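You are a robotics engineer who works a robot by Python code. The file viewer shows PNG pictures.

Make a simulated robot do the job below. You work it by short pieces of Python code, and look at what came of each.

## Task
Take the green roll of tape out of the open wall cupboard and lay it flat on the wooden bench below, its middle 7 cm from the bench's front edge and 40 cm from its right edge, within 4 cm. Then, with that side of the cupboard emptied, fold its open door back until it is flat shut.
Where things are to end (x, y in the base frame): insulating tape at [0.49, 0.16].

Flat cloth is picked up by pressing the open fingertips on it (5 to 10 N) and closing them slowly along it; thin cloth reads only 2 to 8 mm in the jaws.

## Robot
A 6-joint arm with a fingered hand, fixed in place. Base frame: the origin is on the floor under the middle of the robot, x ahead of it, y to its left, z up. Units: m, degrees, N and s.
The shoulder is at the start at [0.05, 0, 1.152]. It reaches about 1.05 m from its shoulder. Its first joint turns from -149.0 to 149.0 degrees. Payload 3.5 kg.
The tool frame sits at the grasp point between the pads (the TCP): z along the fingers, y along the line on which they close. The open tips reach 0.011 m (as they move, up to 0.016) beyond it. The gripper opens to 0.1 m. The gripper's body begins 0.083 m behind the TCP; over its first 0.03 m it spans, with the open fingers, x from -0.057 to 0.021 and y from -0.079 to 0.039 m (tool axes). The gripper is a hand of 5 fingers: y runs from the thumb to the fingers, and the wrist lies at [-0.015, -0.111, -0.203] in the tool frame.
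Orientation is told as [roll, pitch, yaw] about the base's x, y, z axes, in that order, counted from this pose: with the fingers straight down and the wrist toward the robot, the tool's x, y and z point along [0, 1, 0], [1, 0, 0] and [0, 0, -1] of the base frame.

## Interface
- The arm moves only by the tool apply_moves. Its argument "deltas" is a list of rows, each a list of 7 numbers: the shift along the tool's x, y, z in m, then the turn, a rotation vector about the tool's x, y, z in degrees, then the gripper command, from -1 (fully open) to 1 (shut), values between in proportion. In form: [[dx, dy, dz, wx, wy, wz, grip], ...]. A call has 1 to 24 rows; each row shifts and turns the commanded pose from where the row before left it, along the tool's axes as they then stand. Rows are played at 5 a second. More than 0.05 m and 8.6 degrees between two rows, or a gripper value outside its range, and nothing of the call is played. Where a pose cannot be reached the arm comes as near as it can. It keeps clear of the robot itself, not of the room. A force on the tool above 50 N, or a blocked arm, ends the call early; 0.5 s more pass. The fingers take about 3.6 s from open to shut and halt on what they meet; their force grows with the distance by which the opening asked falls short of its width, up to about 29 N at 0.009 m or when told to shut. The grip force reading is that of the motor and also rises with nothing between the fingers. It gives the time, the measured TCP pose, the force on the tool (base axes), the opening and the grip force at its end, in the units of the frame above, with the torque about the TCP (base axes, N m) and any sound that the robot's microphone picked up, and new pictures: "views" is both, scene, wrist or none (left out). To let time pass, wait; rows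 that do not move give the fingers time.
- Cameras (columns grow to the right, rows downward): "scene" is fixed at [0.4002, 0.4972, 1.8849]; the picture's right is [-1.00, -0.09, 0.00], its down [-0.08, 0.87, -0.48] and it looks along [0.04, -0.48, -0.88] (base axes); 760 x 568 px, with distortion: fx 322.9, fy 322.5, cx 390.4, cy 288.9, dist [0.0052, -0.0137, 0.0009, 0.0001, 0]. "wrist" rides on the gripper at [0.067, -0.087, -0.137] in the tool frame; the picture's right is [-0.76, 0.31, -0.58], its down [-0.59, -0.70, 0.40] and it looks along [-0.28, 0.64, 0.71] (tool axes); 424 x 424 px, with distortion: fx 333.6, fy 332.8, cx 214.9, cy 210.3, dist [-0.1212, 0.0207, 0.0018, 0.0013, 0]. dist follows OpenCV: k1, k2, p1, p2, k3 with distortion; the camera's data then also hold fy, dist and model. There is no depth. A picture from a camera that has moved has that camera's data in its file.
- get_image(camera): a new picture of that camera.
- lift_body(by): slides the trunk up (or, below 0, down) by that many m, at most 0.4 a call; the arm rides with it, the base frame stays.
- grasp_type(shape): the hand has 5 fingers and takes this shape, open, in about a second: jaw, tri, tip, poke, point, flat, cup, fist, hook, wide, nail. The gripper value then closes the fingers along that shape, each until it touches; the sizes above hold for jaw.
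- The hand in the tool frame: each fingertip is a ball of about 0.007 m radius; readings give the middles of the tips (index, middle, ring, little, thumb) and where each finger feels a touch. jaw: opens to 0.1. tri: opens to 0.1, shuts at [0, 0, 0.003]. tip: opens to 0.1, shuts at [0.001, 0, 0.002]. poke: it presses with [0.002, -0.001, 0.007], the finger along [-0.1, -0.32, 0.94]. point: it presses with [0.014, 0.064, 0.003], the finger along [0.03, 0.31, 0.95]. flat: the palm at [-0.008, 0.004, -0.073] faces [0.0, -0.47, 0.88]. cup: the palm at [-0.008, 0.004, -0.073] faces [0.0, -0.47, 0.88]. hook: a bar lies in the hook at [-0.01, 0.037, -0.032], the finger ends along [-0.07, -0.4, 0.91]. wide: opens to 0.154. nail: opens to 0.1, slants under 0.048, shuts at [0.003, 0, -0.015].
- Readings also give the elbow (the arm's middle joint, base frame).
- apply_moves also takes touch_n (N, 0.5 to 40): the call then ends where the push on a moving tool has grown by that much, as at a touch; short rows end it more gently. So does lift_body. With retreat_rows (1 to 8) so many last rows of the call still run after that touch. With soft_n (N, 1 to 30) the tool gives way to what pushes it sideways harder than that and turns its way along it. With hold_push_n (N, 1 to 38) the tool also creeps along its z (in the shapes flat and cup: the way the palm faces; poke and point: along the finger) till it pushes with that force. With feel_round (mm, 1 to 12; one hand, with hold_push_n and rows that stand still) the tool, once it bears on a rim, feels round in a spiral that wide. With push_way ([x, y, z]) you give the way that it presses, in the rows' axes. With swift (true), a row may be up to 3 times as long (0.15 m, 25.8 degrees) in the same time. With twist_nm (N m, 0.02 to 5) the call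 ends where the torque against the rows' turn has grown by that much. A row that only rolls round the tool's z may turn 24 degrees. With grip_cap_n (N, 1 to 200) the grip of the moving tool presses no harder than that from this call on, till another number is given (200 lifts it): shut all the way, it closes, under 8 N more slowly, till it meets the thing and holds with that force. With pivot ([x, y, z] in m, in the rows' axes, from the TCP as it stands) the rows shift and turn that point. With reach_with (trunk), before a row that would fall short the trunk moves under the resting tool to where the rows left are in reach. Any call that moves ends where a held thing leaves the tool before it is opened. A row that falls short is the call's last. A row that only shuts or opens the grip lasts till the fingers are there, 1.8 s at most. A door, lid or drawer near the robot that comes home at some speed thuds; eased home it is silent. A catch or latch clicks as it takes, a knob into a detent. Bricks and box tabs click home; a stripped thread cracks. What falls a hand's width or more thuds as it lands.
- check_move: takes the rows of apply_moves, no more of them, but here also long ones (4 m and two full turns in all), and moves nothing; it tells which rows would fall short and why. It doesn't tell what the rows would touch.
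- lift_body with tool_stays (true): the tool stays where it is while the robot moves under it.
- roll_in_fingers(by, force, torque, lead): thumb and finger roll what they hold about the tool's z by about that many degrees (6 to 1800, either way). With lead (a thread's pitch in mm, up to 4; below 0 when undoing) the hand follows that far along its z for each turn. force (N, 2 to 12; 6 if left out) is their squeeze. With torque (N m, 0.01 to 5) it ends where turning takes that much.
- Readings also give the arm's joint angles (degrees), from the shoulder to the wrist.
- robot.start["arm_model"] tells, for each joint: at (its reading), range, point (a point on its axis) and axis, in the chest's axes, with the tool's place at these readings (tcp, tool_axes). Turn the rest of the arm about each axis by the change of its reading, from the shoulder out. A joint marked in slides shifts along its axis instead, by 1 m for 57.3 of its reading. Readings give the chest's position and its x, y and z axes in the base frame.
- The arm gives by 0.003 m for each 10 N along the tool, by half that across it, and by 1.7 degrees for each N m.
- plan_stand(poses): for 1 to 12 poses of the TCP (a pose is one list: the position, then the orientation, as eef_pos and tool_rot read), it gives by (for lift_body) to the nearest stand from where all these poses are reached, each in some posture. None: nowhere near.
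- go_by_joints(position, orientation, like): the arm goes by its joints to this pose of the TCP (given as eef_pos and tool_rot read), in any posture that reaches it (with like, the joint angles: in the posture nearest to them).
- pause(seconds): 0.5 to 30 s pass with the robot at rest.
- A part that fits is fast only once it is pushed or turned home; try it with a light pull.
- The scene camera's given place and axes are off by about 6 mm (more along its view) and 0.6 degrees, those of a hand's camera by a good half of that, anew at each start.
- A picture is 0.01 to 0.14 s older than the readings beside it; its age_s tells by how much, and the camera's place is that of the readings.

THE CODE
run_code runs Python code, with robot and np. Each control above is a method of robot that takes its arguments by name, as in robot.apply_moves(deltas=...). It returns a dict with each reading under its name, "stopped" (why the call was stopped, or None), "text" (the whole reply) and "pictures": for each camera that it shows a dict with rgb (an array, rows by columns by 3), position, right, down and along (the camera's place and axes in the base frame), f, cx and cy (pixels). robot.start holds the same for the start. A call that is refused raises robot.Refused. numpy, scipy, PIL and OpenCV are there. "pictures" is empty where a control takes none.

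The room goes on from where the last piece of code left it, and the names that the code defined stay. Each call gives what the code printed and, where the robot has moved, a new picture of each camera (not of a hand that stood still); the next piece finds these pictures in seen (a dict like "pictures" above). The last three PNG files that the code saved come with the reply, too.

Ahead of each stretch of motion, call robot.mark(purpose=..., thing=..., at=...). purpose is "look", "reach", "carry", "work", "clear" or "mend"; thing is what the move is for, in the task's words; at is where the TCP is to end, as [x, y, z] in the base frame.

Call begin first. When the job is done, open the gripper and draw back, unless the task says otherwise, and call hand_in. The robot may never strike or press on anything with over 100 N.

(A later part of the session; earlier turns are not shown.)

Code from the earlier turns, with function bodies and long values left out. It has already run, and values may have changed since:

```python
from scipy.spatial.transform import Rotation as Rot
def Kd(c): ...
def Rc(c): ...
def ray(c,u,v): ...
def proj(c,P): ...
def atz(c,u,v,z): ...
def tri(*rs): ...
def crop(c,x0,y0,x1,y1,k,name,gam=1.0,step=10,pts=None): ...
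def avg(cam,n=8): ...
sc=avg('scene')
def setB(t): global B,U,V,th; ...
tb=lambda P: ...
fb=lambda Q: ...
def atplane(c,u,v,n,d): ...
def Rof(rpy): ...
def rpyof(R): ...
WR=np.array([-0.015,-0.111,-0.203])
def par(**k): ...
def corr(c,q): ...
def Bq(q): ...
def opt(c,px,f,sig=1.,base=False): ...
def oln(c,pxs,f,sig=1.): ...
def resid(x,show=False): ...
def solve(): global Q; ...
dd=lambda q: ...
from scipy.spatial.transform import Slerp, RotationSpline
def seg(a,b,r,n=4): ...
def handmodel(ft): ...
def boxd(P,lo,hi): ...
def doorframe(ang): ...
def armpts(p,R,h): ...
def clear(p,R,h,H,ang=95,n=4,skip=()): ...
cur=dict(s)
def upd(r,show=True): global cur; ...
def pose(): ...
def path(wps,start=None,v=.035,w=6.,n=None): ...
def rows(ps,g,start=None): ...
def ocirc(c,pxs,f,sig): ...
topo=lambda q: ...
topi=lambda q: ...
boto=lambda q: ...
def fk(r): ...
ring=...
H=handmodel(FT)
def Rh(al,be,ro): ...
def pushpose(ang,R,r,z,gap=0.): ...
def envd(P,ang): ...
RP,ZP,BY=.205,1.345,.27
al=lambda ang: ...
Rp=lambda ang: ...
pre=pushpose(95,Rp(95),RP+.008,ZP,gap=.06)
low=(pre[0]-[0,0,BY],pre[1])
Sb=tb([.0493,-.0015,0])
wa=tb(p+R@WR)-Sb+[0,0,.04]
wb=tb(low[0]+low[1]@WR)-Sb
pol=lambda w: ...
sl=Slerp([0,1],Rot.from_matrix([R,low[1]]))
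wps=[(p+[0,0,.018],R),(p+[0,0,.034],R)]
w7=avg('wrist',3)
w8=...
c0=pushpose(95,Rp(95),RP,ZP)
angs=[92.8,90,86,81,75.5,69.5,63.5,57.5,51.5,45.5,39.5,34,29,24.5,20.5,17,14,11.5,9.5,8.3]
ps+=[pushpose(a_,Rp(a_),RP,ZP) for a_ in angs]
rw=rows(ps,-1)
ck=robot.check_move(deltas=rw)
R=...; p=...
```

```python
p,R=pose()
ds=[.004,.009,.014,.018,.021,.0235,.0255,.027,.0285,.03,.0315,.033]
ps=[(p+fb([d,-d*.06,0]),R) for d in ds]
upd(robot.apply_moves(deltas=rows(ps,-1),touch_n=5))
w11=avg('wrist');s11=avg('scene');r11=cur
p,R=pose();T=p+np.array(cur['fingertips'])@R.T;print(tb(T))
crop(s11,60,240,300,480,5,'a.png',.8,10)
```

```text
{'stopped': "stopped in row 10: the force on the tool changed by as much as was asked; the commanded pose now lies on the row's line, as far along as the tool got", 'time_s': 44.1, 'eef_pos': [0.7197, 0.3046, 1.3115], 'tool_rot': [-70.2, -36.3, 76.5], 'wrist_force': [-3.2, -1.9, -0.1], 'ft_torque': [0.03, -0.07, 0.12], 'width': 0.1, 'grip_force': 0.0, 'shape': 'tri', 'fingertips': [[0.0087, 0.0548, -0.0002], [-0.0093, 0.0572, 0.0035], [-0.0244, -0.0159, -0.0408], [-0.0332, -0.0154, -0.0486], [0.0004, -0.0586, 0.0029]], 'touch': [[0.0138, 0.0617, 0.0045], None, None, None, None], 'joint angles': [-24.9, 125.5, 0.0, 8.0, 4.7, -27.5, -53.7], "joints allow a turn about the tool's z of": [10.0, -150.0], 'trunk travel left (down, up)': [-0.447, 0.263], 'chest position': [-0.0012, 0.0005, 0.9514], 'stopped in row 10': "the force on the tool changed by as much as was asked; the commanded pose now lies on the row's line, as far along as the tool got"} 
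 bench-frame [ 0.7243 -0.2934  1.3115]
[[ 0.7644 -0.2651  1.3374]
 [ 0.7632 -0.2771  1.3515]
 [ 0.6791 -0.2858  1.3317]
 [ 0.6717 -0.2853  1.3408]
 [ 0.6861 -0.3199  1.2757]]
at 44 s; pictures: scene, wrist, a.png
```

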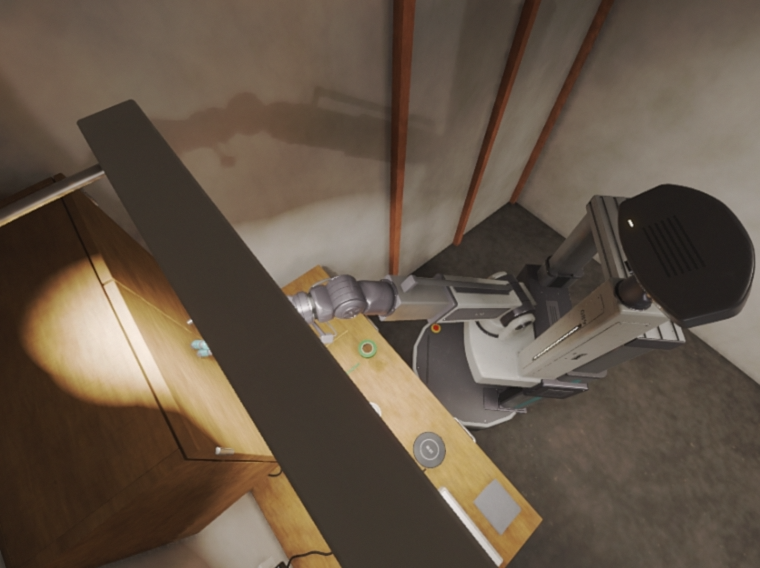

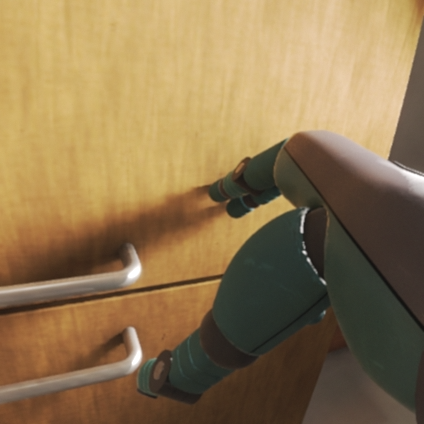

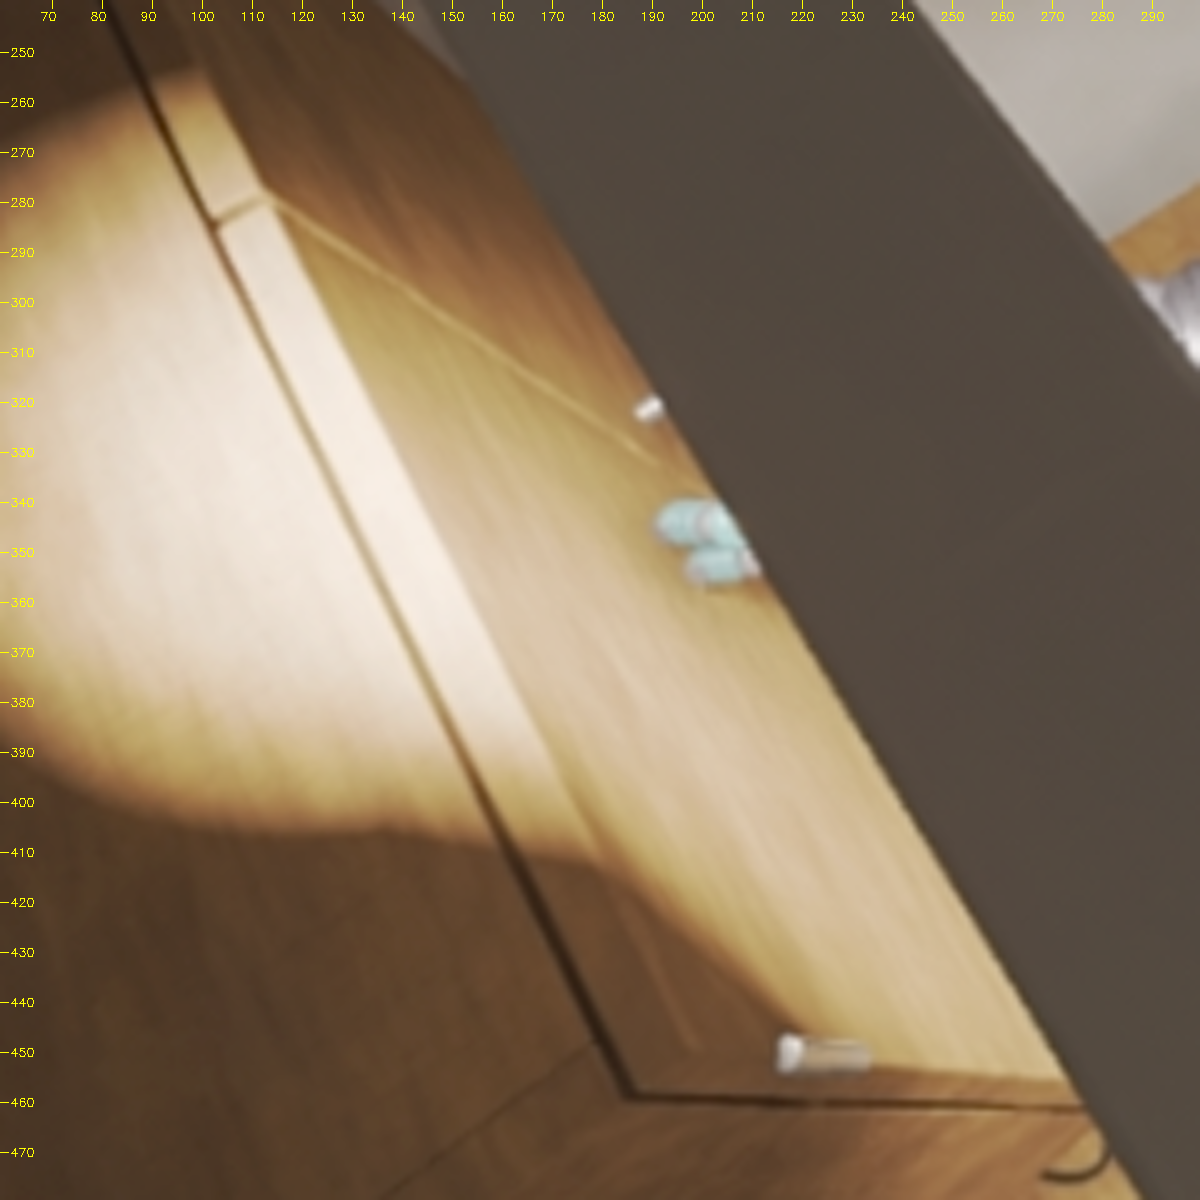

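```python
p,R=pose();e=p+fb([-.12,.015,-.035])
ps=path([(e,R)],v=.025);print(clear(*ps[-1],.9514,H,0))
rw=rows(ps,-1);ck=robot.check_move(deltas=rw);print(ck['text'])
if ck['text'].startswith('every'):
    robot.mark(purpose='clear',thing='door of the wall cupboard',at=[float(x) for x in e])
    upd(robot.apply_moves(deltas=rw))
s12=avg('scene');C=corr(s12,Q)
im=s12['rgb'].astype(int)[336:362,355:381];m=(im[...,1]>im[...,0]+5);yy,xx=np.nonzero(m)
P=atz(C,355+(xx.min()+xx.max())/2,336+(yy.min()+yy.max())/2,.81);print('tape',P,'from front',tb(P)[0]-Q.ubf,'from right',tb(P)[1]-Q.vbr)
crop(s12,40,160,300,480,4,'a.png',.8,20)
crop(s12,320,310,420,420,9,'b.png',1,10,proj(C,[[.49,.16,.818]]))
```

```text
('L0.507 el40 bend33', [(0.097, 'fing-handle'), (0.121, 'fing-door'), (0.134, 'curl-handle'), (0.138, 'fing-rhandle')])
every row is in reach
fingertips at the last pose, as now bent (base frame): [[0.634, 0.279, 1.303], [0.641, 0.27, 1.316], [0.587, 0.204, 1.297], [0.581, 0.198, 1.307], [0.616, 0.185, 1.242]]
{'stopped': None, 'time_s': 46.2, 'eef_pos': [0.6253, 0.2316, 1.2786], 'tool_rot': [-70.2, -36.2, 76.2], 'wrist_force': [-0.1, 0.1, 0.2], 'ft_torque': [0.01, -0.03, 0.05], 'width': 0.1001, 'grip_force': 0.2, 'shape': 'tri', 'fingertips': [[0.0087, 0.0548, -0.0002], [-0.0093, 0.0572, 0.0035], [-0.0244, -0.0159, -0.0408], [-0.0332, -0.0154, -0.0486], [0.0004, -0.0586, 0.0029]], 'joint angles': [-21.0, 130.0, 0.0, 1.6, 10.7, -32.6, -58.2], "joints allow a turn about the tool's z of": [10.0, -140.0], 'trunk travel left (down, up)': [-0.447, 0.263], 'chest position': [-0.0011, 0.0006, 0.9514]} 
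 bench-frame [ 0.606  -0.2783  1.2786]
tape [0.4933 0.1551 0.81  ] from front 0.06710278821931898 from right 0.3979003143602873
at 46 s; pictures: scene, wrist, a.png, b.png
```

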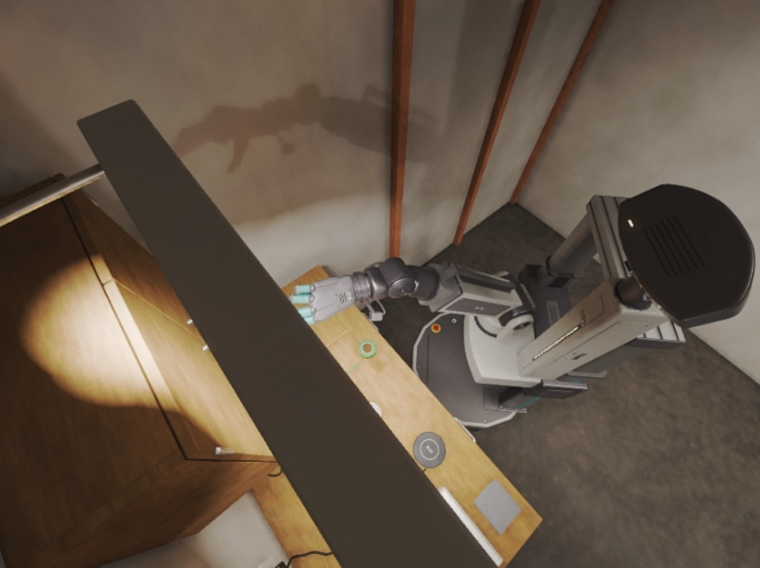

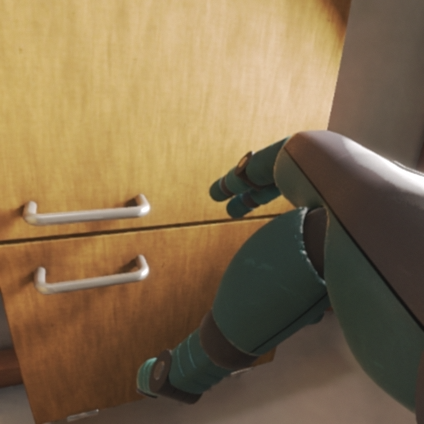

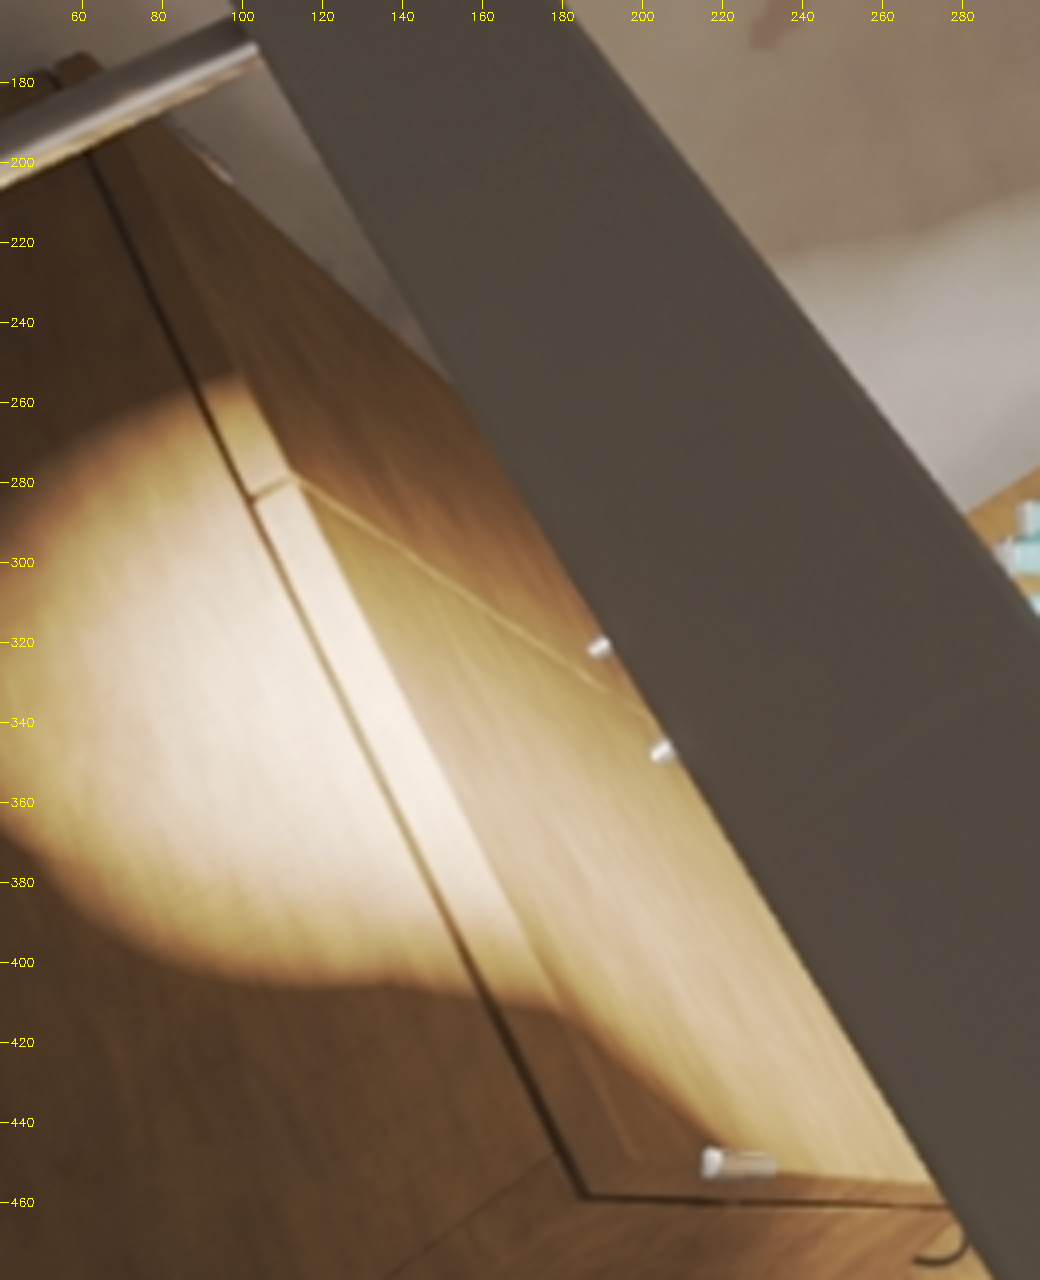

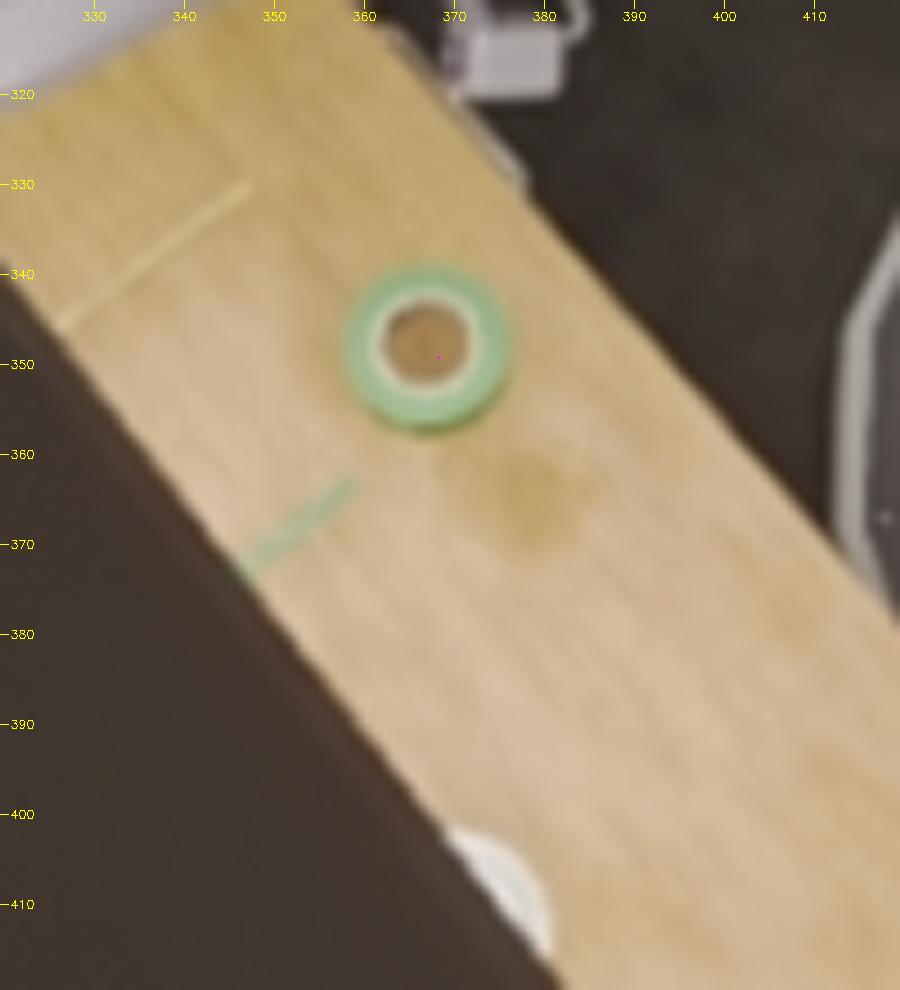

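Request:
hand_in()

```text
Handed in.
```

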